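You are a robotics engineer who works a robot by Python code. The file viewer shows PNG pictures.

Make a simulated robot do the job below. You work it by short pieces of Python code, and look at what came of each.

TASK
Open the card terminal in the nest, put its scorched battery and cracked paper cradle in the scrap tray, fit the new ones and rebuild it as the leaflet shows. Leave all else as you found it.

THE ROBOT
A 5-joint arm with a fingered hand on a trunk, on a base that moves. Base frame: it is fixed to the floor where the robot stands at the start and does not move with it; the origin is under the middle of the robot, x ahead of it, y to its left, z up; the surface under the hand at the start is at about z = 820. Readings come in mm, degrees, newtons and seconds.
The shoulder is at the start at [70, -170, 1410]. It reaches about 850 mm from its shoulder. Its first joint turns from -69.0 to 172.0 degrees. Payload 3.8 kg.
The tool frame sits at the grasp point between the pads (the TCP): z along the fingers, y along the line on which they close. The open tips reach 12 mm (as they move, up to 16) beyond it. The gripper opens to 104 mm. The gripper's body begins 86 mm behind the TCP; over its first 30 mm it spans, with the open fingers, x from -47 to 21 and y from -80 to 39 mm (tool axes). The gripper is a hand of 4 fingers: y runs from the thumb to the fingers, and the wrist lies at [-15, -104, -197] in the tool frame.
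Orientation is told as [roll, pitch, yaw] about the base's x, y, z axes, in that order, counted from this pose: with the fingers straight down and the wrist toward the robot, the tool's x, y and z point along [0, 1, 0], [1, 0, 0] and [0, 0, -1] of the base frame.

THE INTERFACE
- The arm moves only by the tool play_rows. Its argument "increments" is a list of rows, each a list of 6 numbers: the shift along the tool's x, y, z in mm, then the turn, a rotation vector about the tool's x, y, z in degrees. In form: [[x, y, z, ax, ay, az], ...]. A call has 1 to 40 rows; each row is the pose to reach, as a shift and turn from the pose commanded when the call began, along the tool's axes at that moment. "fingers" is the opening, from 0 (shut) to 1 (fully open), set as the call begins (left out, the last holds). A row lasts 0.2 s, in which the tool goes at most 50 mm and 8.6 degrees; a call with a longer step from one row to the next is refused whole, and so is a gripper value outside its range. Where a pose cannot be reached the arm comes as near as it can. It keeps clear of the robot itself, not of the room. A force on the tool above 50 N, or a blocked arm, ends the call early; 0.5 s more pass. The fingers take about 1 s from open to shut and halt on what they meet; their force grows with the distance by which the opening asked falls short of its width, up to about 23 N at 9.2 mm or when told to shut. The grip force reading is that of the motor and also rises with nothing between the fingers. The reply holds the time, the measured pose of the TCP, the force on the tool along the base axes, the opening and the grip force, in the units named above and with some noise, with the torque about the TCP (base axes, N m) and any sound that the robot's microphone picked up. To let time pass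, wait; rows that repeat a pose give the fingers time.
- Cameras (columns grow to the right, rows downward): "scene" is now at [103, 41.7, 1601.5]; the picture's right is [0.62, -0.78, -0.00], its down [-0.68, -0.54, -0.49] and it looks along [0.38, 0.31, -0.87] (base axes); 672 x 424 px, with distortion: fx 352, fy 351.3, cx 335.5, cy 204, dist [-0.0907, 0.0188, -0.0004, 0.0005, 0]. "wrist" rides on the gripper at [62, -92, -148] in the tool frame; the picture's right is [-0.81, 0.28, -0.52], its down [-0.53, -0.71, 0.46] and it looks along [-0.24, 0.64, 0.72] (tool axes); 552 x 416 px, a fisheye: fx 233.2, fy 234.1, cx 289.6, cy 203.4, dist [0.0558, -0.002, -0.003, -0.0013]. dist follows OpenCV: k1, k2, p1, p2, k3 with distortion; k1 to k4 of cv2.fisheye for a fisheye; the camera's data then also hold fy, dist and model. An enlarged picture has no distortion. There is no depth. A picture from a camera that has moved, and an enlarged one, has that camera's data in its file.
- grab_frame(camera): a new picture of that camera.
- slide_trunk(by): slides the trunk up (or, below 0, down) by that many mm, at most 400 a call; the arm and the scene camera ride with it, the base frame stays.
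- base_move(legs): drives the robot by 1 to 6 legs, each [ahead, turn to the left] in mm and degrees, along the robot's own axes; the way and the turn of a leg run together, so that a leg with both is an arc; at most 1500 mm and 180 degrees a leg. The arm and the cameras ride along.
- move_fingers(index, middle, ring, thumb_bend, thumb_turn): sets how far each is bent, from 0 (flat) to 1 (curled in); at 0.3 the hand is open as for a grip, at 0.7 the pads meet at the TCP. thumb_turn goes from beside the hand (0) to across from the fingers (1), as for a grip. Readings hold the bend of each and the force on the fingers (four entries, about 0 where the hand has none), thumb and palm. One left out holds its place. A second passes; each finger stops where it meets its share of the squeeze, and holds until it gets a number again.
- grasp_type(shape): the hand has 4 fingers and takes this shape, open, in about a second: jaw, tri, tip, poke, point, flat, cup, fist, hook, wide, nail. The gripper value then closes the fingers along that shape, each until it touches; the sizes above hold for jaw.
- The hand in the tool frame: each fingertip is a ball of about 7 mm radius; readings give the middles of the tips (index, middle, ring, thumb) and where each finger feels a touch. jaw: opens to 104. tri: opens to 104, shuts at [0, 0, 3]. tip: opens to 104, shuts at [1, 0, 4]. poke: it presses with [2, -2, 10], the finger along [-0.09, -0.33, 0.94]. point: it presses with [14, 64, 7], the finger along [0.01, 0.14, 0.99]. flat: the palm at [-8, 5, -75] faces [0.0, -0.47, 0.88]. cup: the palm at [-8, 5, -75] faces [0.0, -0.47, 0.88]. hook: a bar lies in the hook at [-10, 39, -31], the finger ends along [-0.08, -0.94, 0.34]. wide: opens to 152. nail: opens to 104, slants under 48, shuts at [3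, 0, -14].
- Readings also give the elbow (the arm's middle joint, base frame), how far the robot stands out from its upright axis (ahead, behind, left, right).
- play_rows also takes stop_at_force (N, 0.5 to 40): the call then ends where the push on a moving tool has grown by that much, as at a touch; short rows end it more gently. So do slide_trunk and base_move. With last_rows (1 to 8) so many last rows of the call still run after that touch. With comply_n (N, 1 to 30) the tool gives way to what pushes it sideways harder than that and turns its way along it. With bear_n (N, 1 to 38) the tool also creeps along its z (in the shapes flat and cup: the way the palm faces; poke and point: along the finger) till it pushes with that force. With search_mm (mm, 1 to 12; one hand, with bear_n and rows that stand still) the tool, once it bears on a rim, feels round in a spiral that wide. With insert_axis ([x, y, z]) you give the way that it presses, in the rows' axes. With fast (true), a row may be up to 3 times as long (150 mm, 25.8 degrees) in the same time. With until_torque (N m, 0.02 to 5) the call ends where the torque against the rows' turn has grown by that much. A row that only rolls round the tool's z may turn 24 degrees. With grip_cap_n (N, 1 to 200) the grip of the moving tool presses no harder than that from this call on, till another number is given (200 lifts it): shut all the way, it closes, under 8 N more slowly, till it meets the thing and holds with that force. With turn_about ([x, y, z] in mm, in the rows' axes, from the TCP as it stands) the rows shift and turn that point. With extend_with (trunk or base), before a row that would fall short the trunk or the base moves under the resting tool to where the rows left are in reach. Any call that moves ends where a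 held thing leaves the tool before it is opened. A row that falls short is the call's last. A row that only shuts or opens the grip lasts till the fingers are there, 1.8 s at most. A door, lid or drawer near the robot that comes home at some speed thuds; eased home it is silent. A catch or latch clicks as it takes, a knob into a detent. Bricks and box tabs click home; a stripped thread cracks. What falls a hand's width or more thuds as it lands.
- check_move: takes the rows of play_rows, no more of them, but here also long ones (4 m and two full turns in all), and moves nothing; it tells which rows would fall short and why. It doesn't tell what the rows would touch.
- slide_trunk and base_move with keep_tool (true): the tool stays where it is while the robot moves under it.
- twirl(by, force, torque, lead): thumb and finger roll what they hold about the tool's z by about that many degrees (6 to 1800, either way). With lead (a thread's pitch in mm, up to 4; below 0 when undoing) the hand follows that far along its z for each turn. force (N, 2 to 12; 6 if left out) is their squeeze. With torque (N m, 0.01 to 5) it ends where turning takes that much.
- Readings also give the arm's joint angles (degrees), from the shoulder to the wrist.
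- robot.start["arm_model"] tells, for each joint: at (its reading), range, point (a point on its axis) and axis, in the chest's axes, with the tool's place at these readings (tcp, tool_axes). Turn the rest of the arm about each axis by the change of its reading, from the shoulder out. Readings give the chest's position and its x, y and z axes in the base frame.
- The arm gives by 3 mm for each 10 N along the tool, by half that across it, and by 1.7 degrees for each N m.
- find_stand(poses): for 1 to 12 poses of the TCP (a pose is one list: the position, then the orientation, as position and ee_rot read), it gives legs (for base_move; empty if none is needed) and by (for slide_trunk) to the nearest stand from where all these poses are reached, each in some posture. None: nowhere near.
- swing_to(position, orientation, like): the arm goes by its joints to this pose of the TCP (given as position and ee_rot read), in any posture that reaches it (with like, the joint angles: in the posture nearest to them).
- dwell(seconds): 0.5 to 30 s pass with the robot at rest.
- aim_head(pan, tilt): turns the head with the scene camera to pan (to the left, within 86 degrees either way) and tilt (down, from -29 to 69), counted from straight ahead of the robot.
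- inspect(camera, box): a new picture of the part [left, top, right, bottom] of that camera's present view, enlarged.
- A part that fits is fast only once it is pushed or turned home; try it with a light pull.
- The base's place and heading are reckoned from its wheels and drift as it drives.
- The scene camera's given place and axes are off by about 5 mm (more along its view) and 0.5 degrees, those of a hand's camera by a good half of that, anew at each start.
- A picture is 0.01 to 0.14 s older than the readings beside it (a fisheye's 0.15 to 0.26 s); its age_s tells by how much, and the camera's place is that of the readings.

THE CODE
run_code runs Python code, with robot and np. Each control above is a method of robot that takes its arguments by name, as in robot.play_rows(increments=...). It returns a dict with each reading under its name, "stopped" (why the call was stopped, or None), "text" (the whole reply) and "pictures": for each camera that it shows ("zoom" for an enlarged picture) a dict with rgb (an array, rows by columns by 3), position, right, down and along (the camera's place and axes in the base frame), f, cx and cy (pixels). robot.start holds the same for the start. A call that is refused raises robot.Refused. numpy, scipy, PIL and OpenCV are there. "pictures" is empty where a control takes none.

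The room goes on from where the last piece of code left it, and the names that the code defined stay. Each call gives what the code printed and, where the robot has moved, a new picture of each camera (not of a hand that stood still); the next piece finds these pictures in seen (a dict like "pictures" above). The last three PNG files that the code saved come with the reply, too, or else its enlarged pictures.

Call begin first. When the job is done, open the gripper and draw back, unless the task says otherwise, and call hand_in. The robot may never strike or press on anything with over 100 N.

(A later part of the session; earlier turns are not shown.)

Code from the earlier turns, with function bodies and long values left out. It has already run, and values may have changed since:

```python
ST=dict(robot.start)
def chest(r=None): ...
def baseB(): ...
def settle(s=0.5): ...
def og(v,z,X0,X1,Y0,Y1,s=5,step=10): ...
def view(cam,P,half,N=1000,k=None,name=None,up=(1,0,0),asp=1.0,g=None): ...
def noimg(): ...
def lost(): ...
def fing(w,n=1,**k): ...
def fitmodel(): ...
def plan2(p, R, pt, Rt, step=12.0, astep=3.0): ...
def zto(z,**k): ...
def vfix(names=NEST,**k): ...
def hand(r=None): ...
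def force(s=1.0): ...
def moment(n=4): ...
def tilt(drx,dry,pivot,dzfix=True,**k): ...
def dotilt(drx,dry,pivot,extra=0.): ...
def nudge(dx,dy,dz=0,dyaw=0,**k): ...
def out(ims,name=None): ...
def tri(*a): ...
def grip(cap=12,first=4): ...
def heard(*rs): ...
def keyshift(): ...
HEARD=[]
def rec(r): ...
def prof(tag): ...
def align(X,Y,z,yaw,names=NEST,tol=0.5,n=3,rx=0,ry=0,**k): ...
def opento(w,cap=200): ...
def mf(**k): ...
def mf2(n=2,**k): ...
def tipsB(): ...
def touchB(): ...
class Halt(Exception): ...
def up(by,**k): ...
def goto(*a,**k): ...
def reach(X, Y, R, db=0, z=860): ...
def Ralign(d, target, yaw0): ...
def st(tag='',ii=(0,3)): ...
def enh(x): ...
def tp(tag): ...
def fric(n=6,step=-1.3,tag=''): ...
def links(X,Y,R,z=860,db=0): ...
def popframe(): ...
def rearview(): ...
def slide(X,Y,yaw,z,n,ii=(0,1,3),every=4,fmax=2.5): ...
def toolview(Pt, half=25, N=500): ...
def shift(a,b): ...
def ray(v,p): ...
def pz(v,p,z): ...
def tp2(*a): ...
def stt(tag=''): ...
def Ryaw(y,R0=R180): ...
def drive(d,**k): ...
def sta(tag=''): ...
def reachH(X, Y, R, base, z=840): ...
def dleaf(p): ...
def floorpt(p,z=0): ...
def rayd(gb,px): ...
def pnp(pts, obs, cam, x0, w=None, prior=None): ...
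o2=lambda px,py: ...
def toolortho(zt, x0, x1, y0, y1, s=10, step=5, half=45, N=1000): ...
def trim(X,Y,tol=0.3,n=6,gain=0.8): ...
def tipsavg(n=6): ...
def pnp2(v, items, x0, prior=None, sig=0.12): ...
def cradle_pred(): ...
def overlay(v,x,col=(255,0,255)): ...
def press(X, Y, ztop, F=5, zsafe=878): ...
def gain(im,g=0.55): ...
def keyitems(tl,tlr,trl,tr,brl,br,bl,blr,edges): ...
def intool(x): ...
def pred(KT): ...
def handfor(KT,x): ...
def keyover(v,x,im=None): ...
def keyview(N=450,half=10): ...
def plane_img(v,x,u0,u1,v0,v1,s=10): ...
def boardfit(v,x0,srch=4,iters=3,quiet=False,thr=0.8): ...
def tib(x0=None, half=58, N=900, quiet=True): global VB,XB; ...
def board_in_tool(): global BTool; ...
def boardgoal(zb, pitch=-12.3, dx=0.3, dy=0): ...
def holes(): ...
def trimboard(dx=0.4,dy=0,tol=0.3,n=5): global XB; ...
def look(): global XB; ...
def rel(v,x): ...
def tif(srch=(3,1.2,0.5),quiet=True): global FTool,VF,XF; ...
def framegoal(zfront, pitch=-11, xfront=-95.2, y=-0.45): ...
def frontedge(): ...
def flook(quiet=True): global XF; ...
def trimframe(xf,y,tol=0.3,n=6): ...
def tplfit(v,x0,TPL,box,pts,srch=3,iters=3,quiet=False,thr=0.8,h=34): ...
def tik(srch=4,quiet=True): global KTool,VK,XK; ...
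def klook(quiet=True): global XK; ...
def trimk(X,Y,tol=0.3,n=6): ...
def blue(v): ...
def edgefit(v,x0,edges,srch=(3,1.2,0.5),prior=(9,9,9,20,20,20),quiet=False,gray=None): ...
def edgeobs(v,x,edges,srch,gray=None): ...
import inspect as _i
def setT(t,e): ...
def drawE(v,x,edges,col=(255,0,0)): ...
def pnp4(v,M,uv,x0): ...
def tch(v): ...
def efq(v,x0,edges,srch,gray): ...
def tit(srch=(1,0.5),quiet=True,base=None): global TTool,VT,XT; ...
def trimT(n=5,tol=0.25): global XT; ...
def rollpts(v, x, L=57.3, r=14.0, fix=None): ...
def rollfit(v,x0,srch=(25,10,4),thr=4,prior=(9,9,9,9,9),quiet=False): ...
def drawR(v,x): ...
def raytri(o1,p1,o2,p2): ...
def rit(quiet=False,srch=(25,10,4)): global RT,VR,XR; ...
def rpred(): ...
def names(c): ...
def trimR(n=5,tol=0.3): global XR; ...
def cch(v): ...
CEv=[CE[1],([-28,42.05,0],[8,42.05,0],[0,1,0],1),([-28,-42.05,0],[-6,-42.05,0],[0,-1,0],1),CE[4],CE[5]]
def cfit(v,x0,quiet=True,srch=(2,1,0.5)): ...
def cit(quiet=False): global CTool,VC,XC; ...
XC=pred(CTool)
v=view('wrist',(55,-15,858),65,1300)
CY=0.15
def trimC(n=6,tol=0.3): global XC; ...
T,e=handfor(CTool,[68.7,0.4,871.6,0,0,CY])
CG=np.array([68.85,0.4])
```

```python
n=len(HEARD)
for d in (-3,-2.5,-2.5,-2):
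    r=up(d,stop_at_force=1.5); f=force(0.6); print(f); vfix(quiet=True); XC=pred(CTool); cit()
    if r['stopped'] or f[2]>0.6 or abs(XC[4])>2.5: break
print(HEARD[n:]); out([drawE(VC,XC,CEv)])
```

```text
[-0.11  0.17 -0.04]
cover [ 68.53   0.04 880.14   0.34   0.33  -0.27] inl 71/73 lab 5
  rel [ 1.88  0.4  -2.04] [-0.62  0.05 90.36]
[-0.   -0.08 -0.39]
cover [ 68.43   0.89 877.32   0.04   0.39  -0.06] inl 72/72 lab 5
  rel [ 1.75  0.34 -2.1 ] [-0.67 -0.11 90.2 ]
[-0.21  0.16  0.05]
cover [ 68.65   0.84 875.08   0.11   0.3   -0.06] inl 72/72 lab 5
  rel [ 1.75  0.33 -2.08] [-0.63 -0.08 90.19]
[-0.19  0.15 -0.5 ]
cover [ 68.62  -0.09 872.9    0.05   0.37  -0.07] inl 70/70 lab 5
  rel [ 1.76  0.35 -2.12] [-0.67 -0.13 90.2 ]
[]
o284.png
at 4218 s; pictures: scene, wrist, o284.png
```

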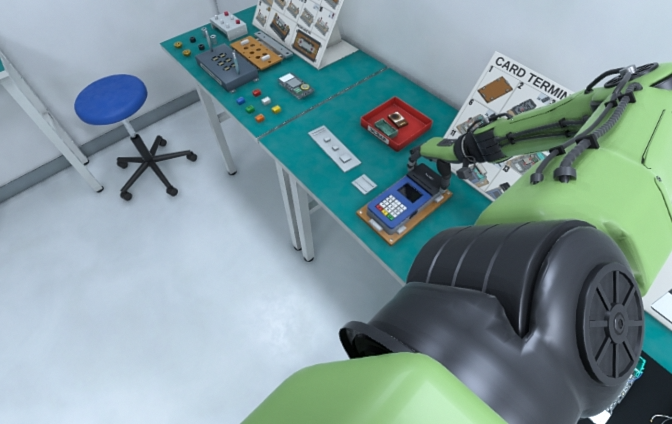

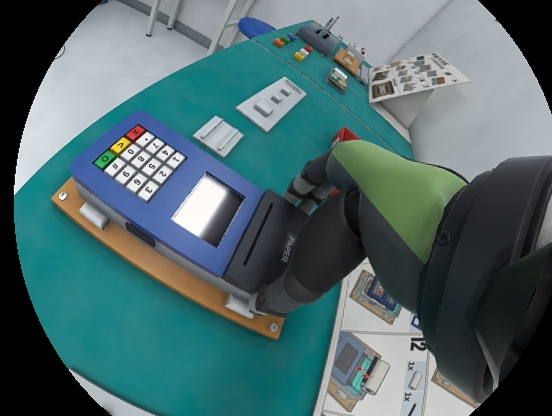

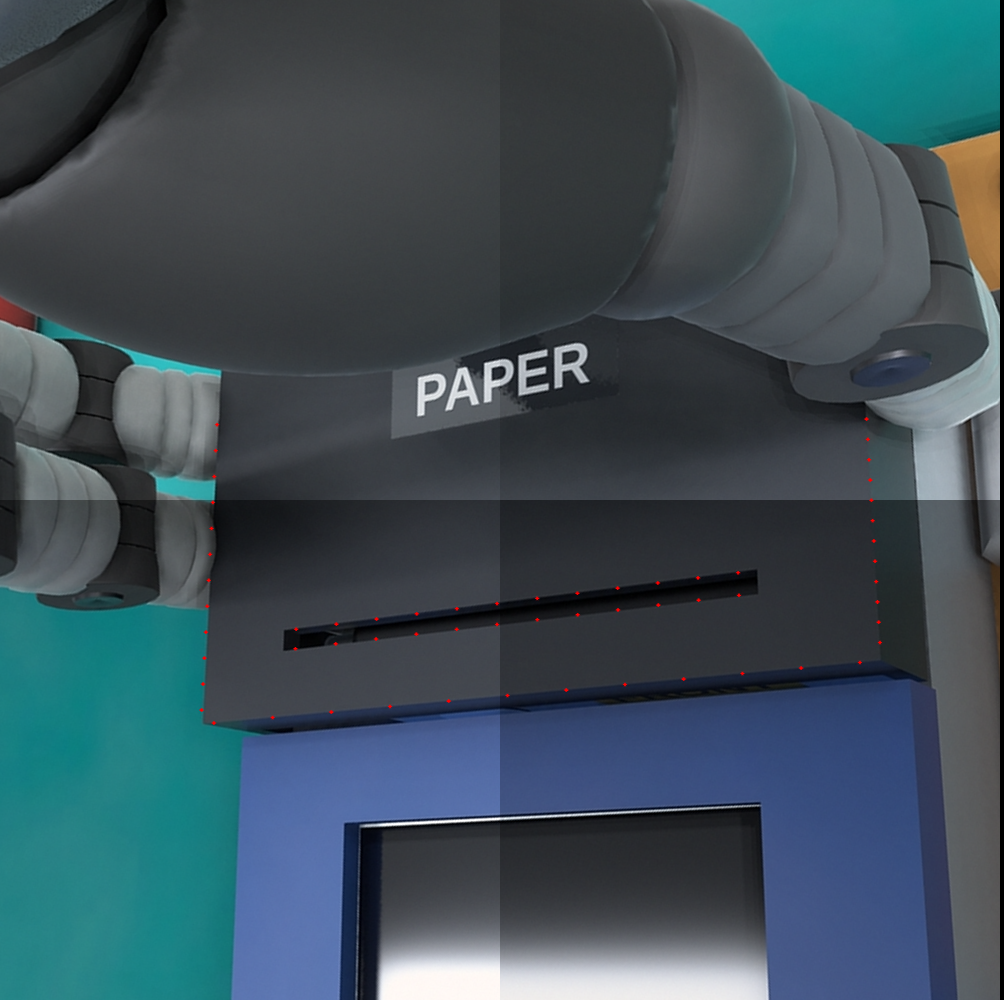

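```python
n=len(HEARD)
r=up(-3,stop_at_force=2.5); f=force(0.6); print(f); vfix(quiet=True); XC=pred(CTool); cit(); sta('down')
print(HEARD[n:]); out([drawE(VC,XC,CEv)])
```

```text
t 4218.8 pos [607.1, 190.7, 868.0] rot [-0.2, -0.2, 97.3] F [-0.3, -1.1, 1.8] w 81.5 h 1330.4 q [-52.6, 84.2, 77.6, 9.8, 87.2] stop the force on the tool changed by as much as was asked; the commanded pose is now the measured one
[-0.12 -0.39  1.57]
cover [ 68.5    0.33 872.47   0.03   0.12   0.24] inl 70/71 lab 5
  rel [ 1.57  0.44 -2.7 ] [-0.46 -0.23 89.88]
down tcp [ 70.1   0.8 869.8] F [-0.08 -0.15  1.14] ff [1.8, 2.2, 0.0, 0.0, 4.3, 0.1] tips [[61.7, 48.0, 865.7], [78.5, 47.7, 865.9]] touch [[61.6, 42.3, 867.3], [79.2, 42.9, 865.9], None, [70.1, -40.8, 866.7]]
[]
o285.png
at 4220 s; pictures: scene, wrist, o285.png
```

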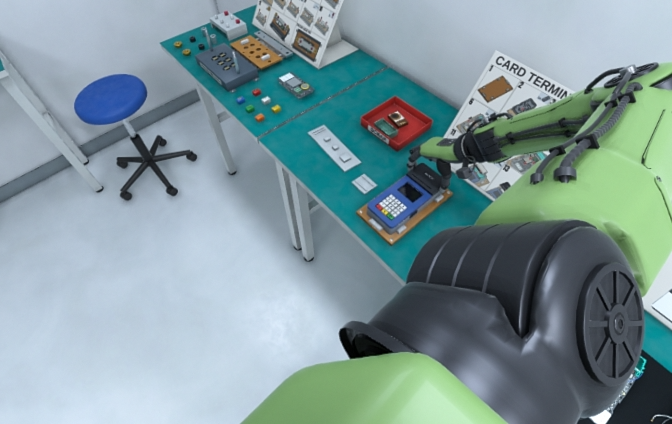

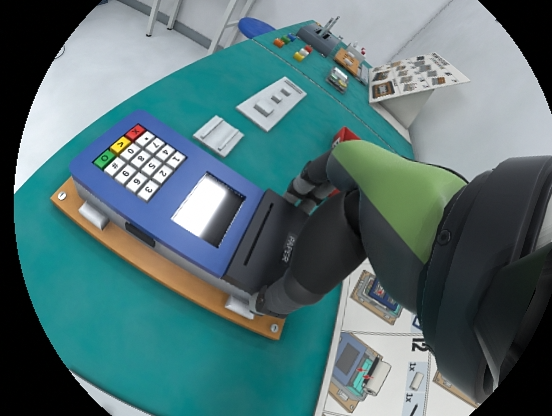

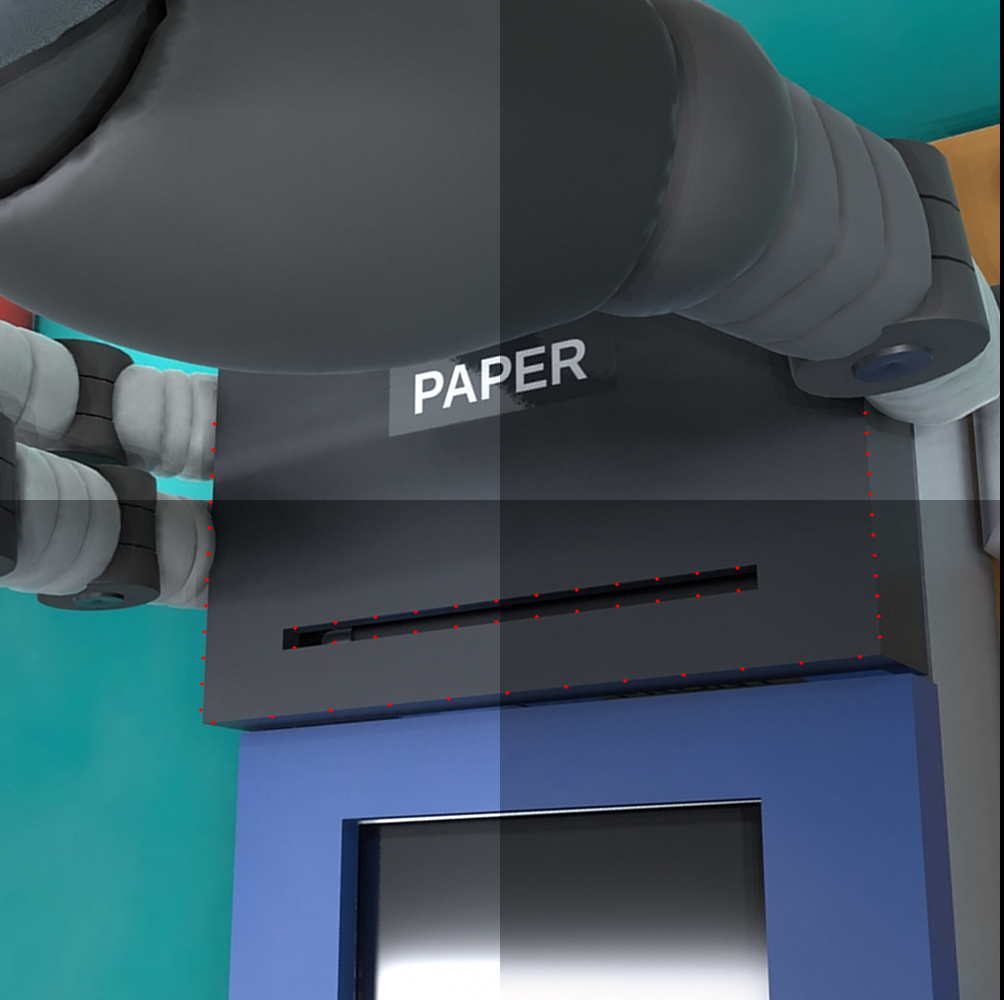

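```python
n=len(HEARD)
up(0.3); opento(96); sta('open'); zto(915); vfix(); XC=np.array([68.5,0.3,872.4,0,0,0.]); cit()
rec(robot.grasp_type(shape='poke')); settle(1)
h=press(68.5,0.3,872.3,F=6,zsafe=900); print(HEARD[n:]); up(30); vfix(); cit(); out([drawE(VC,XC,CEv)])
```

```text
>> 4222.5 heard: snap
open tcp [ 70.1   0.8 870.1] F [-0.12 -0.36  0.03] ff [0.0, 0.1, 0.0, 0.0, 0.1, 0.0] tips [[61.0, 55.7, 867.1], [79.4, 55.8, 866.3]] touch []
fix ['FR', 'RR'] err 0.01 d [-0.12 -0.33  0.08 -0.02  0.01 -0.07] TCP [ 69.71   0.81 914.91] rpy [-0.3  -0.18 90.12]
cover [ 68.66   0.61 872.2    0.08  -0.2    0.21] inl 74/74 lab 5
  rel [ 1.2   0.25 42.71] [-0.1  -0.1  89.91]
trim [ 70.41   0.2  899.9 ] [ 0.06  0.14 90.13] steps 0
t 4232.3 pos [608.0, 190.0, 881.0] rot [0.0, 0.1, 97.3] F [1.0, 0.2, 1.0] w 0.1 h 1341.6 q [-53.0, 84.7, 77.2, 10.5, 87.9] stop the force on the tool changed by as much as was asked; the commanded pose is now the measured one
pressed at z 871.6 F [0.18 0.28 1.59] touch [array([ 65.6,   4.1, 871.4]), None, None, None] heard []
[(4222.5, 'heard: snap')]
fix ['FR', 'RR'] err 0.00 d [-0.46 -0.09  0.12 -0.    0.03  0.01] TCP [ 71.19  -0.33 911.82] rpy [ 0.05  0.08 90.12]
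cover [ 68.71   0.34 872.38   0.1   -0.22   0.21] inl 74/74 lab 5
  rel [ 2.62 -0.61 39.43] [ 0.27  0.18 89.91]
o286.png
at 4234 s; pictures: scene, wrist, o286.png
```

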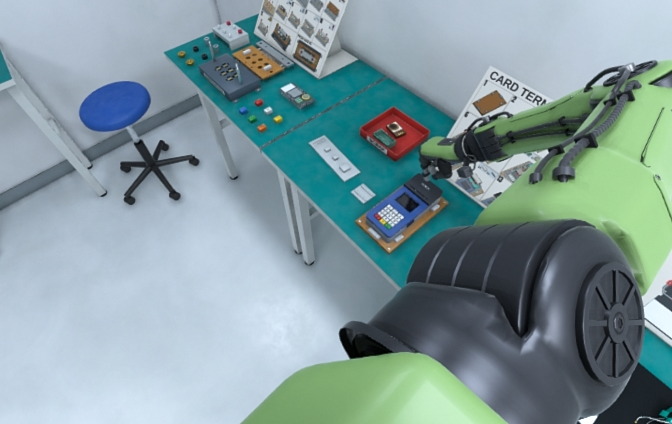

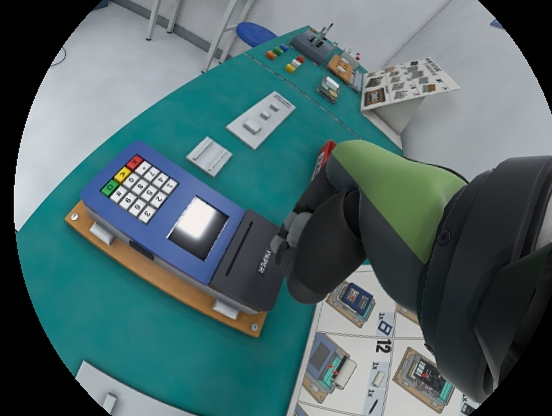

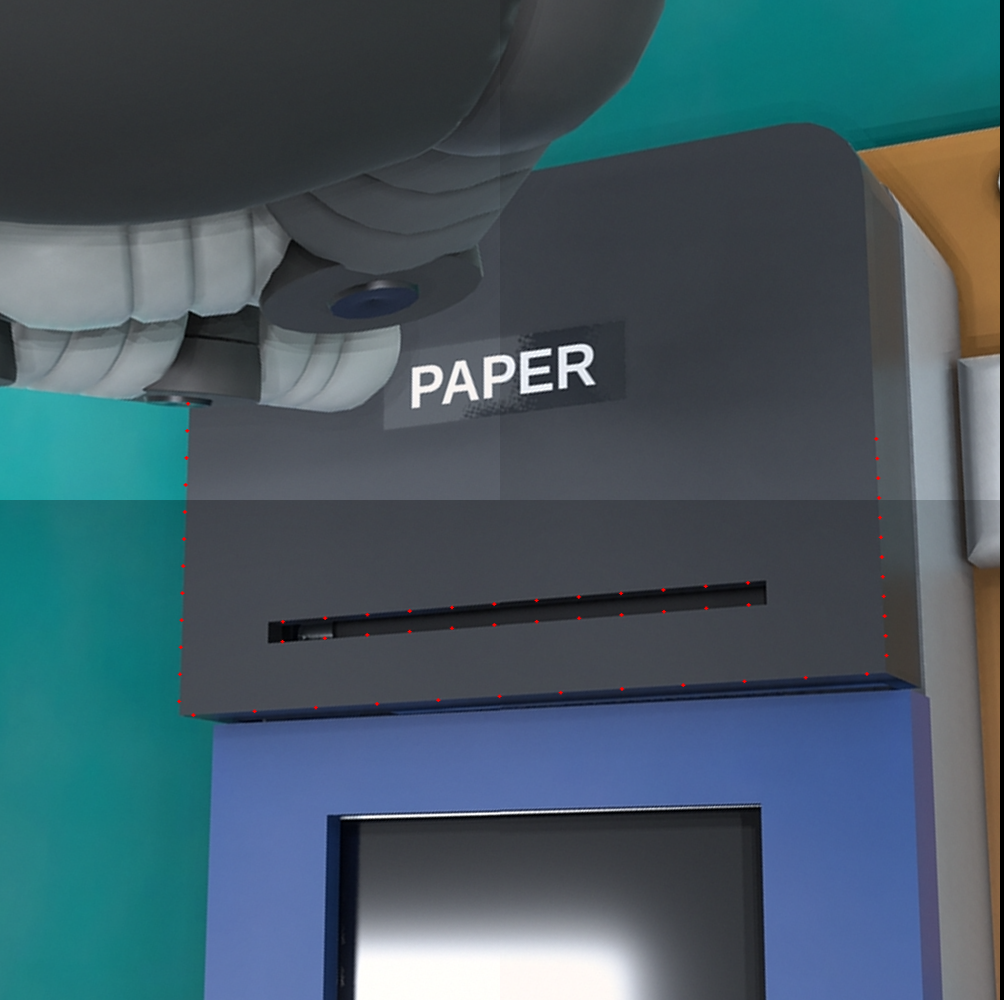

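```python
for h_ in HEARD: print(h_)
noimg()
```

```text
(670.4, 'heard: snap')
(844.9, 'heard: pop')
(982.6, 'heard: snap')
(1323.1, 'heard: pop')
(1368.8, 'heard: snap')
(1417.7, 'heard: pop')
(1466.7, 'heard: snap')
(1703.8, 'heard: pop')
(1910.1, 'heard: pop')
(2102.1, 'heard: snap')
(2174.7, 'heard: pop')
(2216.2, 'heard: snap')
(2601.0, 'heard: pop')
(2907.8, 'heard: pop')
(3373.6, 'heard: pop')
(3397.7, 'heard: snap')
(3405.6, 'heard: snap')
(3573.3, 'heard: snap')
(3933.3, 'heard: snap')
(4103.7, 'heard: snap')
(4222.5, 'heard: snap')
at 4234 s; pictures: a.png
```

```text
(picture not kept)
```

```python
rec(robot.grasp_type(shape='jaw')); opento(104); zto(935)
goto(20,-110,935,90,step=20); vfix()
v=view('wrist',(0,-20,850),125,1500,up=(0,0,1),asp=0.6); out([v['rgb']])
```

```text
fix ['FR'] err 0.01 d [ 0.94 -0.09 -0.28 -0.01 -0.05 -0.06] TCP [  18.73 -109.06  935.65] rpy [-0.1  -0.09 90.04]
o287.png
at 4243 s; pictures: scene, wrist, o287.png
```

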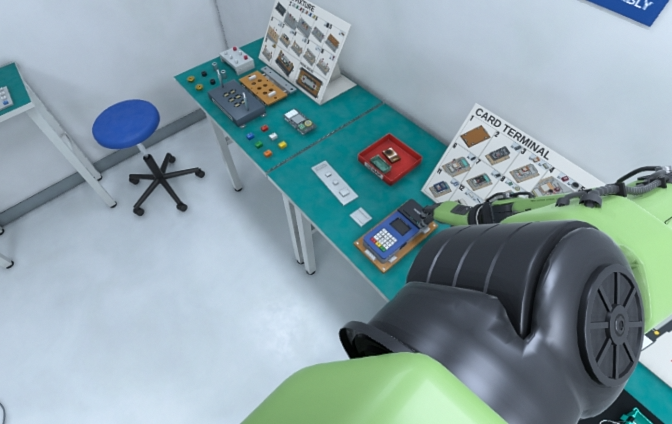

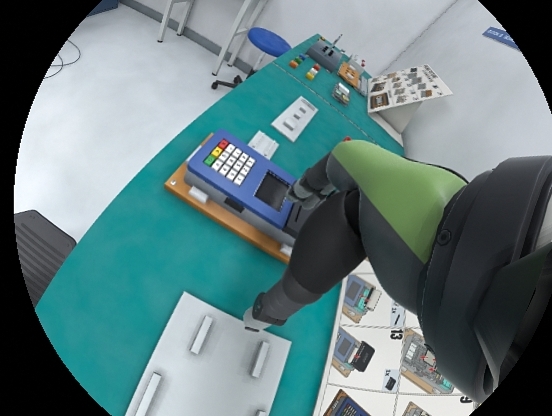

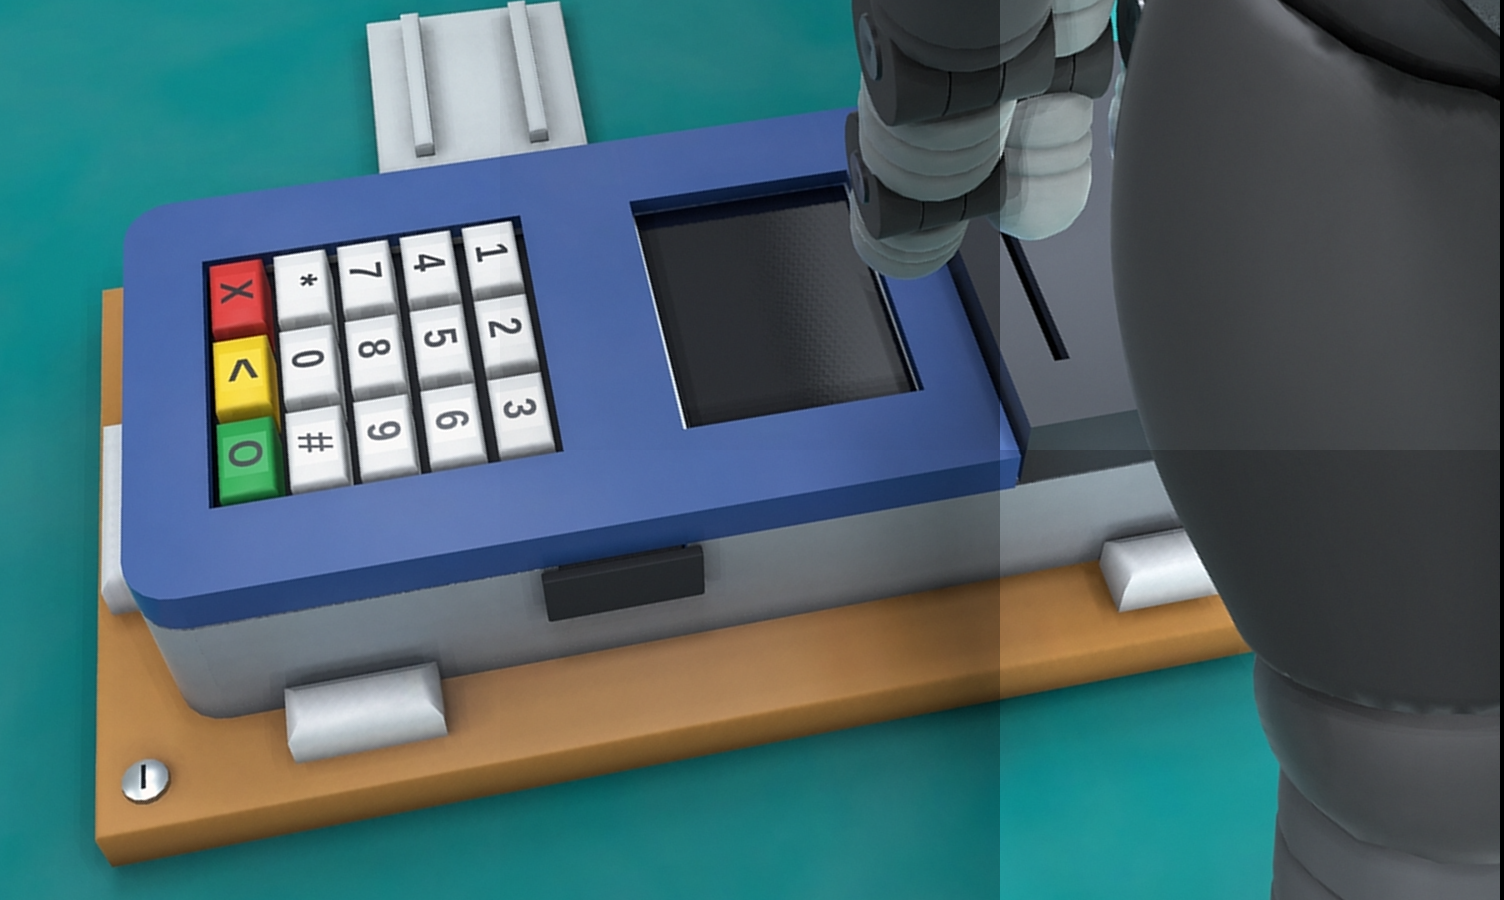

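```python
goto(-60,-130,935,90,step=20); vfix()
vt=view('scene',(188,211,830),110,800); vl=view('wrist',(200,-190,880),150,1000,up=(0,0,1))
out([vt['rgb'],vl['rgb']])
vs=view('scene',(30,90,830),260,1300); out([vs['rgb']])
```

```text
Traceback (most recent call last):
  File "code77", line 10, in goto
    r=_goto(*a,**k)
  File "code33", line 41, in goto
    if low<zmin-0.7: up(zmin-low); p,R=est()
                     ~~^^^^^^^^^^
  File "code77", line 5, in up
    r=_up(by,**k)
  File "code33", line 22, in up
    if by>room+1.5: raise ValueError('trunk has only %.0f left'%room)
                    ^^^^^^^^^^^^^^^^^^^^^^^^^^^^^^^^^^^^^^^^^^^^^^^^^
ValueError: trunk has only 0 left
at 4243 s; pictures: none, as the robot has not moved
```

```python
vt=view('scene',(188,211,830),110,800); vl=view('wrist',(200,-190,880),150,1000,up=(0,0,1))
out([vt['rgb'],vl['rgb']])
vs=view('scene',(30,90,830),260,1300); out([vs['rgb']])
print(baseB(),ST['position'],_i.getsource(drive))
```

```text
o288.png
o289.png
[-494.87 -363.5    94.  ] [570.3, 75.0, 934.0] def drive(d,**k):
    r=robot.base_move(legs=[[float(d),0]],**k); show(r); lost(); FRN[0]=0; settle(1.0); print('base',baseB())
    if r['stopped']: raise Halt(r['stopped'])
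at 4246 s; pictures: o288.png, o289.png
```

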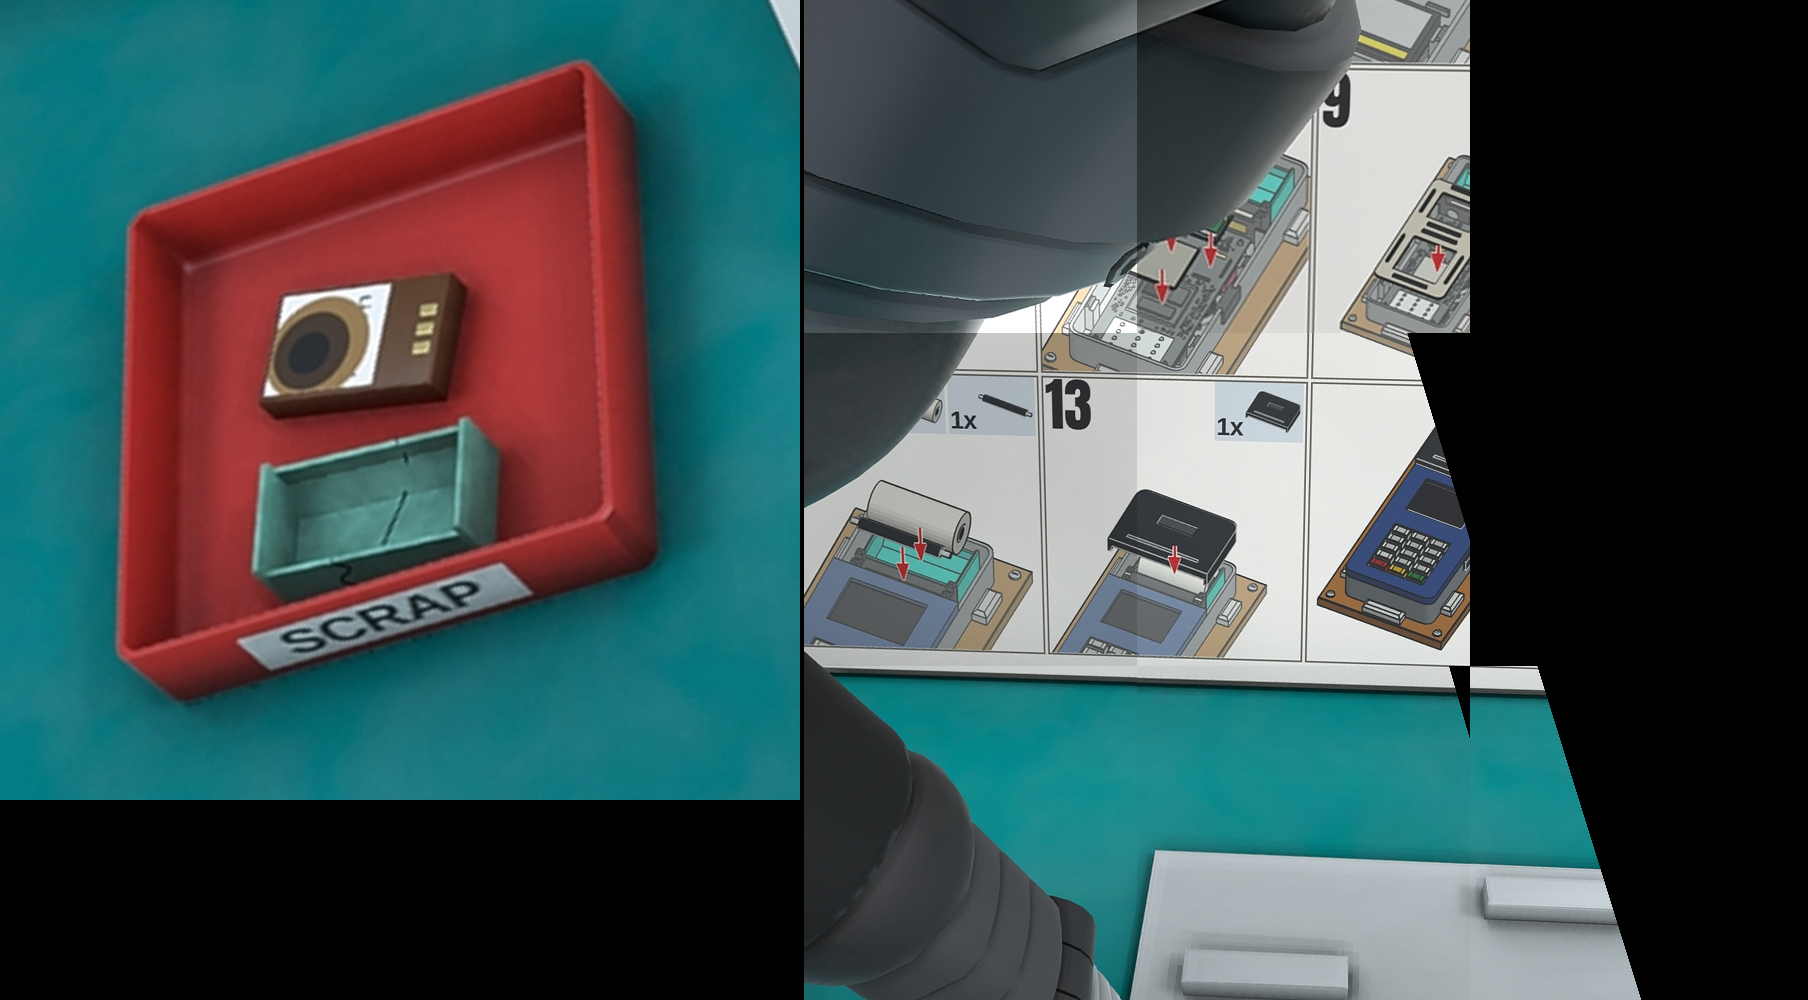

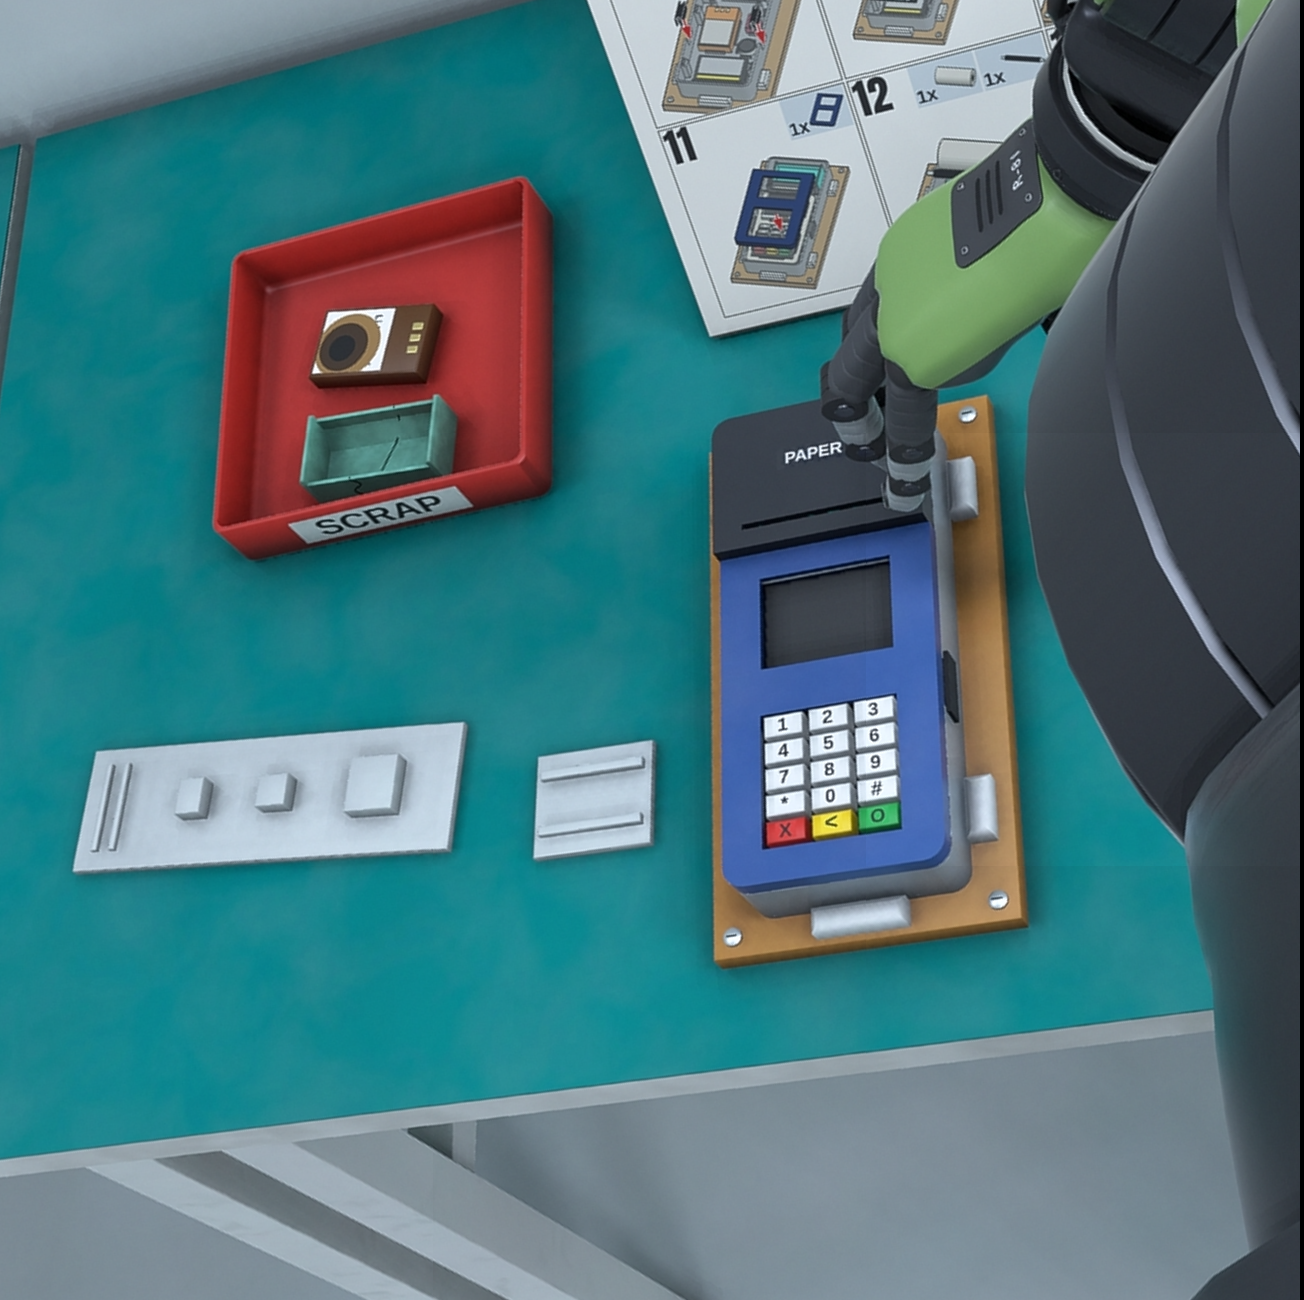

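```python
vr=view('wrist',(-20,-270,825),150,800)
try:
    goto(20,190,935,90,step=20); vfix()
    vl=view('wrist',(0,40,850),115,1000,up=(0,0,1),asp=0.7); out([vl['rgb'],vr['rgb']])
except ValueError as ex: print(ex); out([vr['rgb']])
```

```text
fix ['FL'] err 0.01 d [-0.45  0.46  0.04  0.02  0.02 -0.03] TCP [ 21.84 190.74 936.62] rpy [ 0.01 -0.1  90.07]
o290.png
at 4256 s; pictures: scene, wrist, o290.png
```

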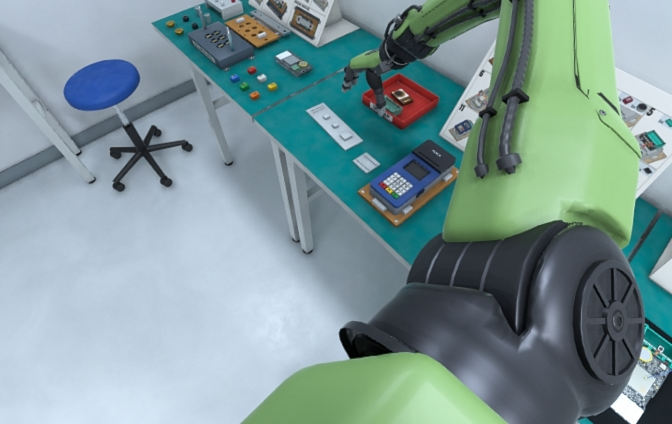

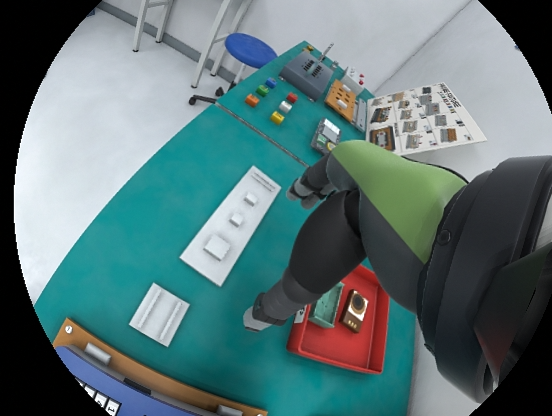

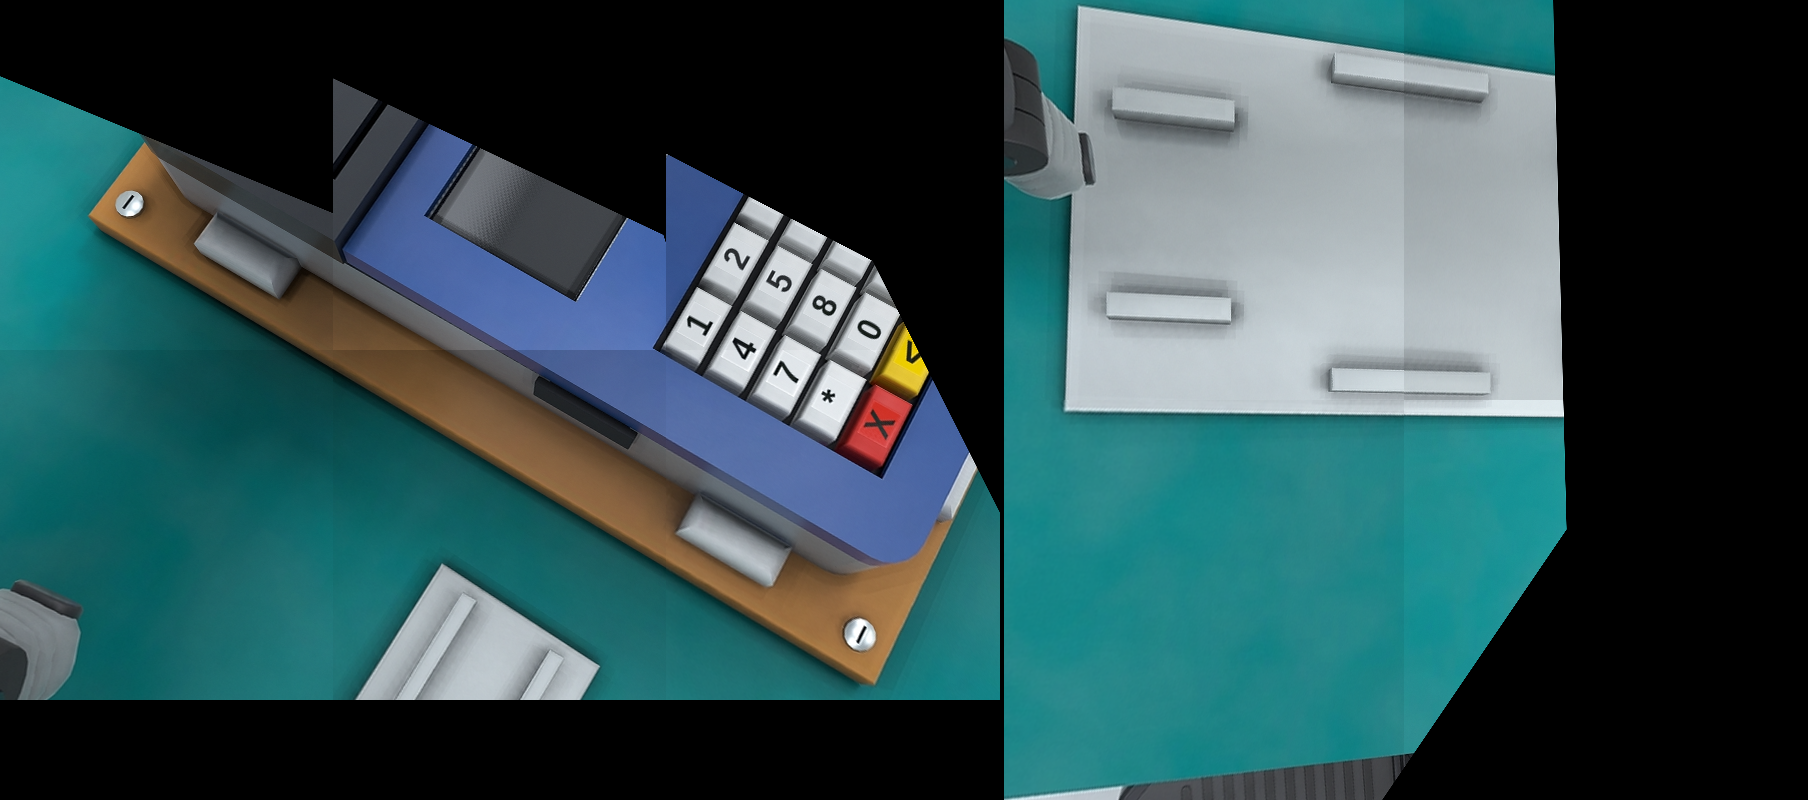

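```python
n=len(HEARD); ch=chest()[0][2]; print(ch)
up(min(140,1484-ch)); sta('clear')
v1=view('scene',(0,0,845),150,900)
rec(robot.aim_head(pan=-84,tilt=52)); settle(); v2=view('scene',(-20,-330,825),330,900)
out([v1['rgb'],v2['rgb']]); print(HEARD[n:],ST['text'][:400])
```

```text
1249.3
clear tcp [  21.8  190.7 1076.6] F [ 0.14 -0.22 -0.05] ff [0.0, 0.0, 0.0, 0.0, 0.1, 0.0] tips [[16.5, 248.1, 1073.4], [33.4, 249.5, 1072.6]] touch []
o291.png
[] time: 4262.6
position: [536.9, 372.7, 1074.9]
ee_rot: [0.1, -0.1, 97.3]
contact_force: [0.5, 0.3, 0.2]
mean force: [-0.09, 0.14, 0.19]
moment: [0.02, -0.01, -0.02]
width: 96.5
finger_force: 0.0
shape: jaw
bend: [0.31, 0.3, 0.3, 0.35, 0.97]
finger forces: [0.0, 0.0, 0.0, 0.0, 0.0, 0.0]
fingertips: [[5.3, 57.4, 3.3], [-11.6, 58.7, 4.1], [-26.1, 59.7, 0.0], [0.0, -59.8, 1.7]]
joint angles: [-54.1, 11
at 4263 s; pictures: scene, wrist, o291.png
```

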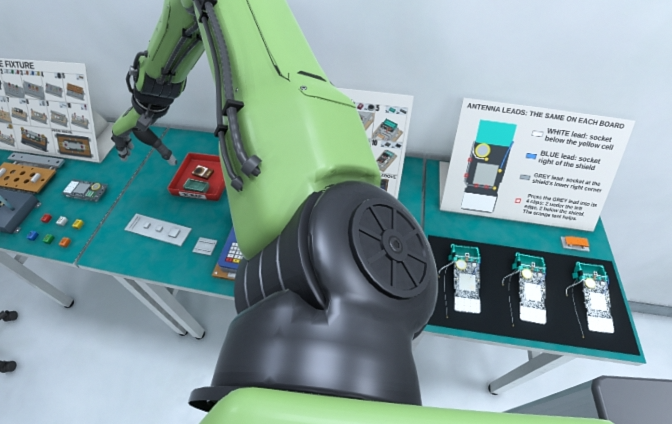

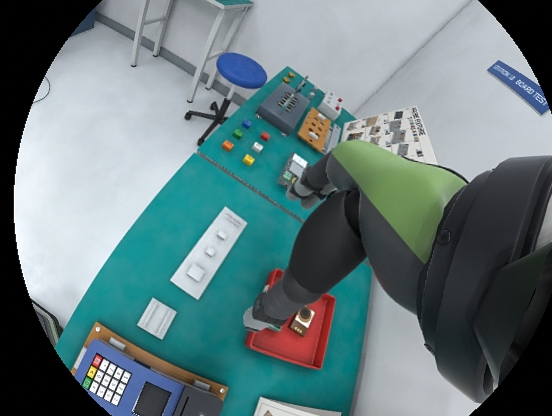

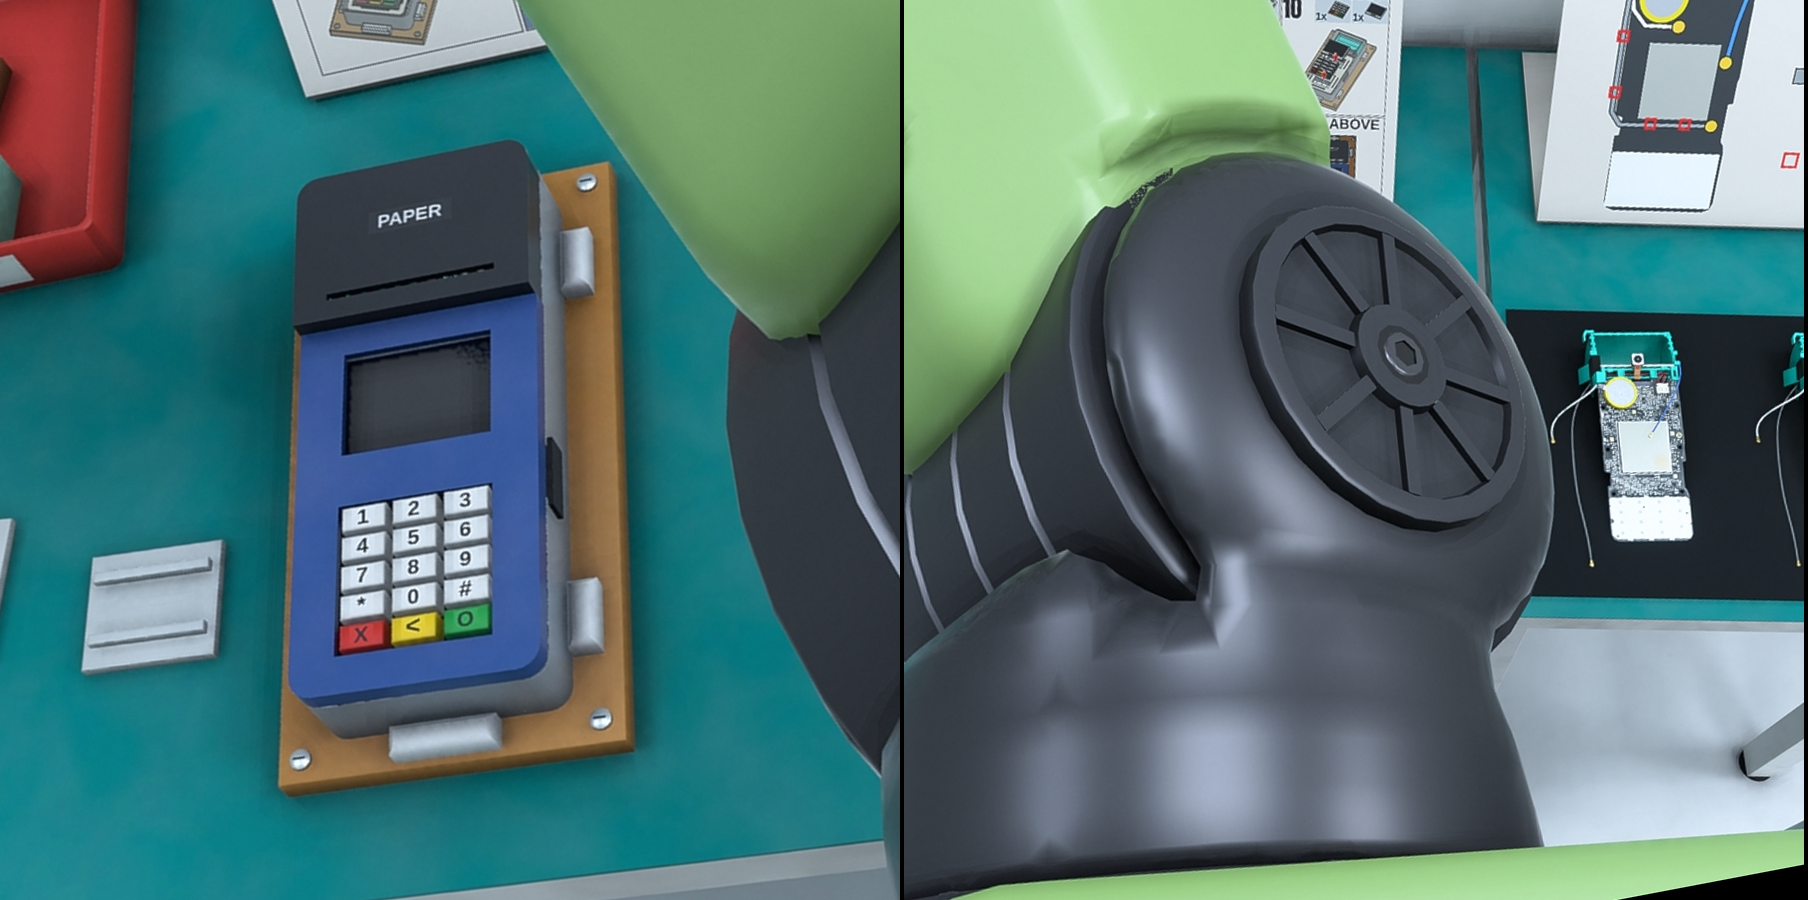

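Request:
hand_in()

```text
Handed in.
```

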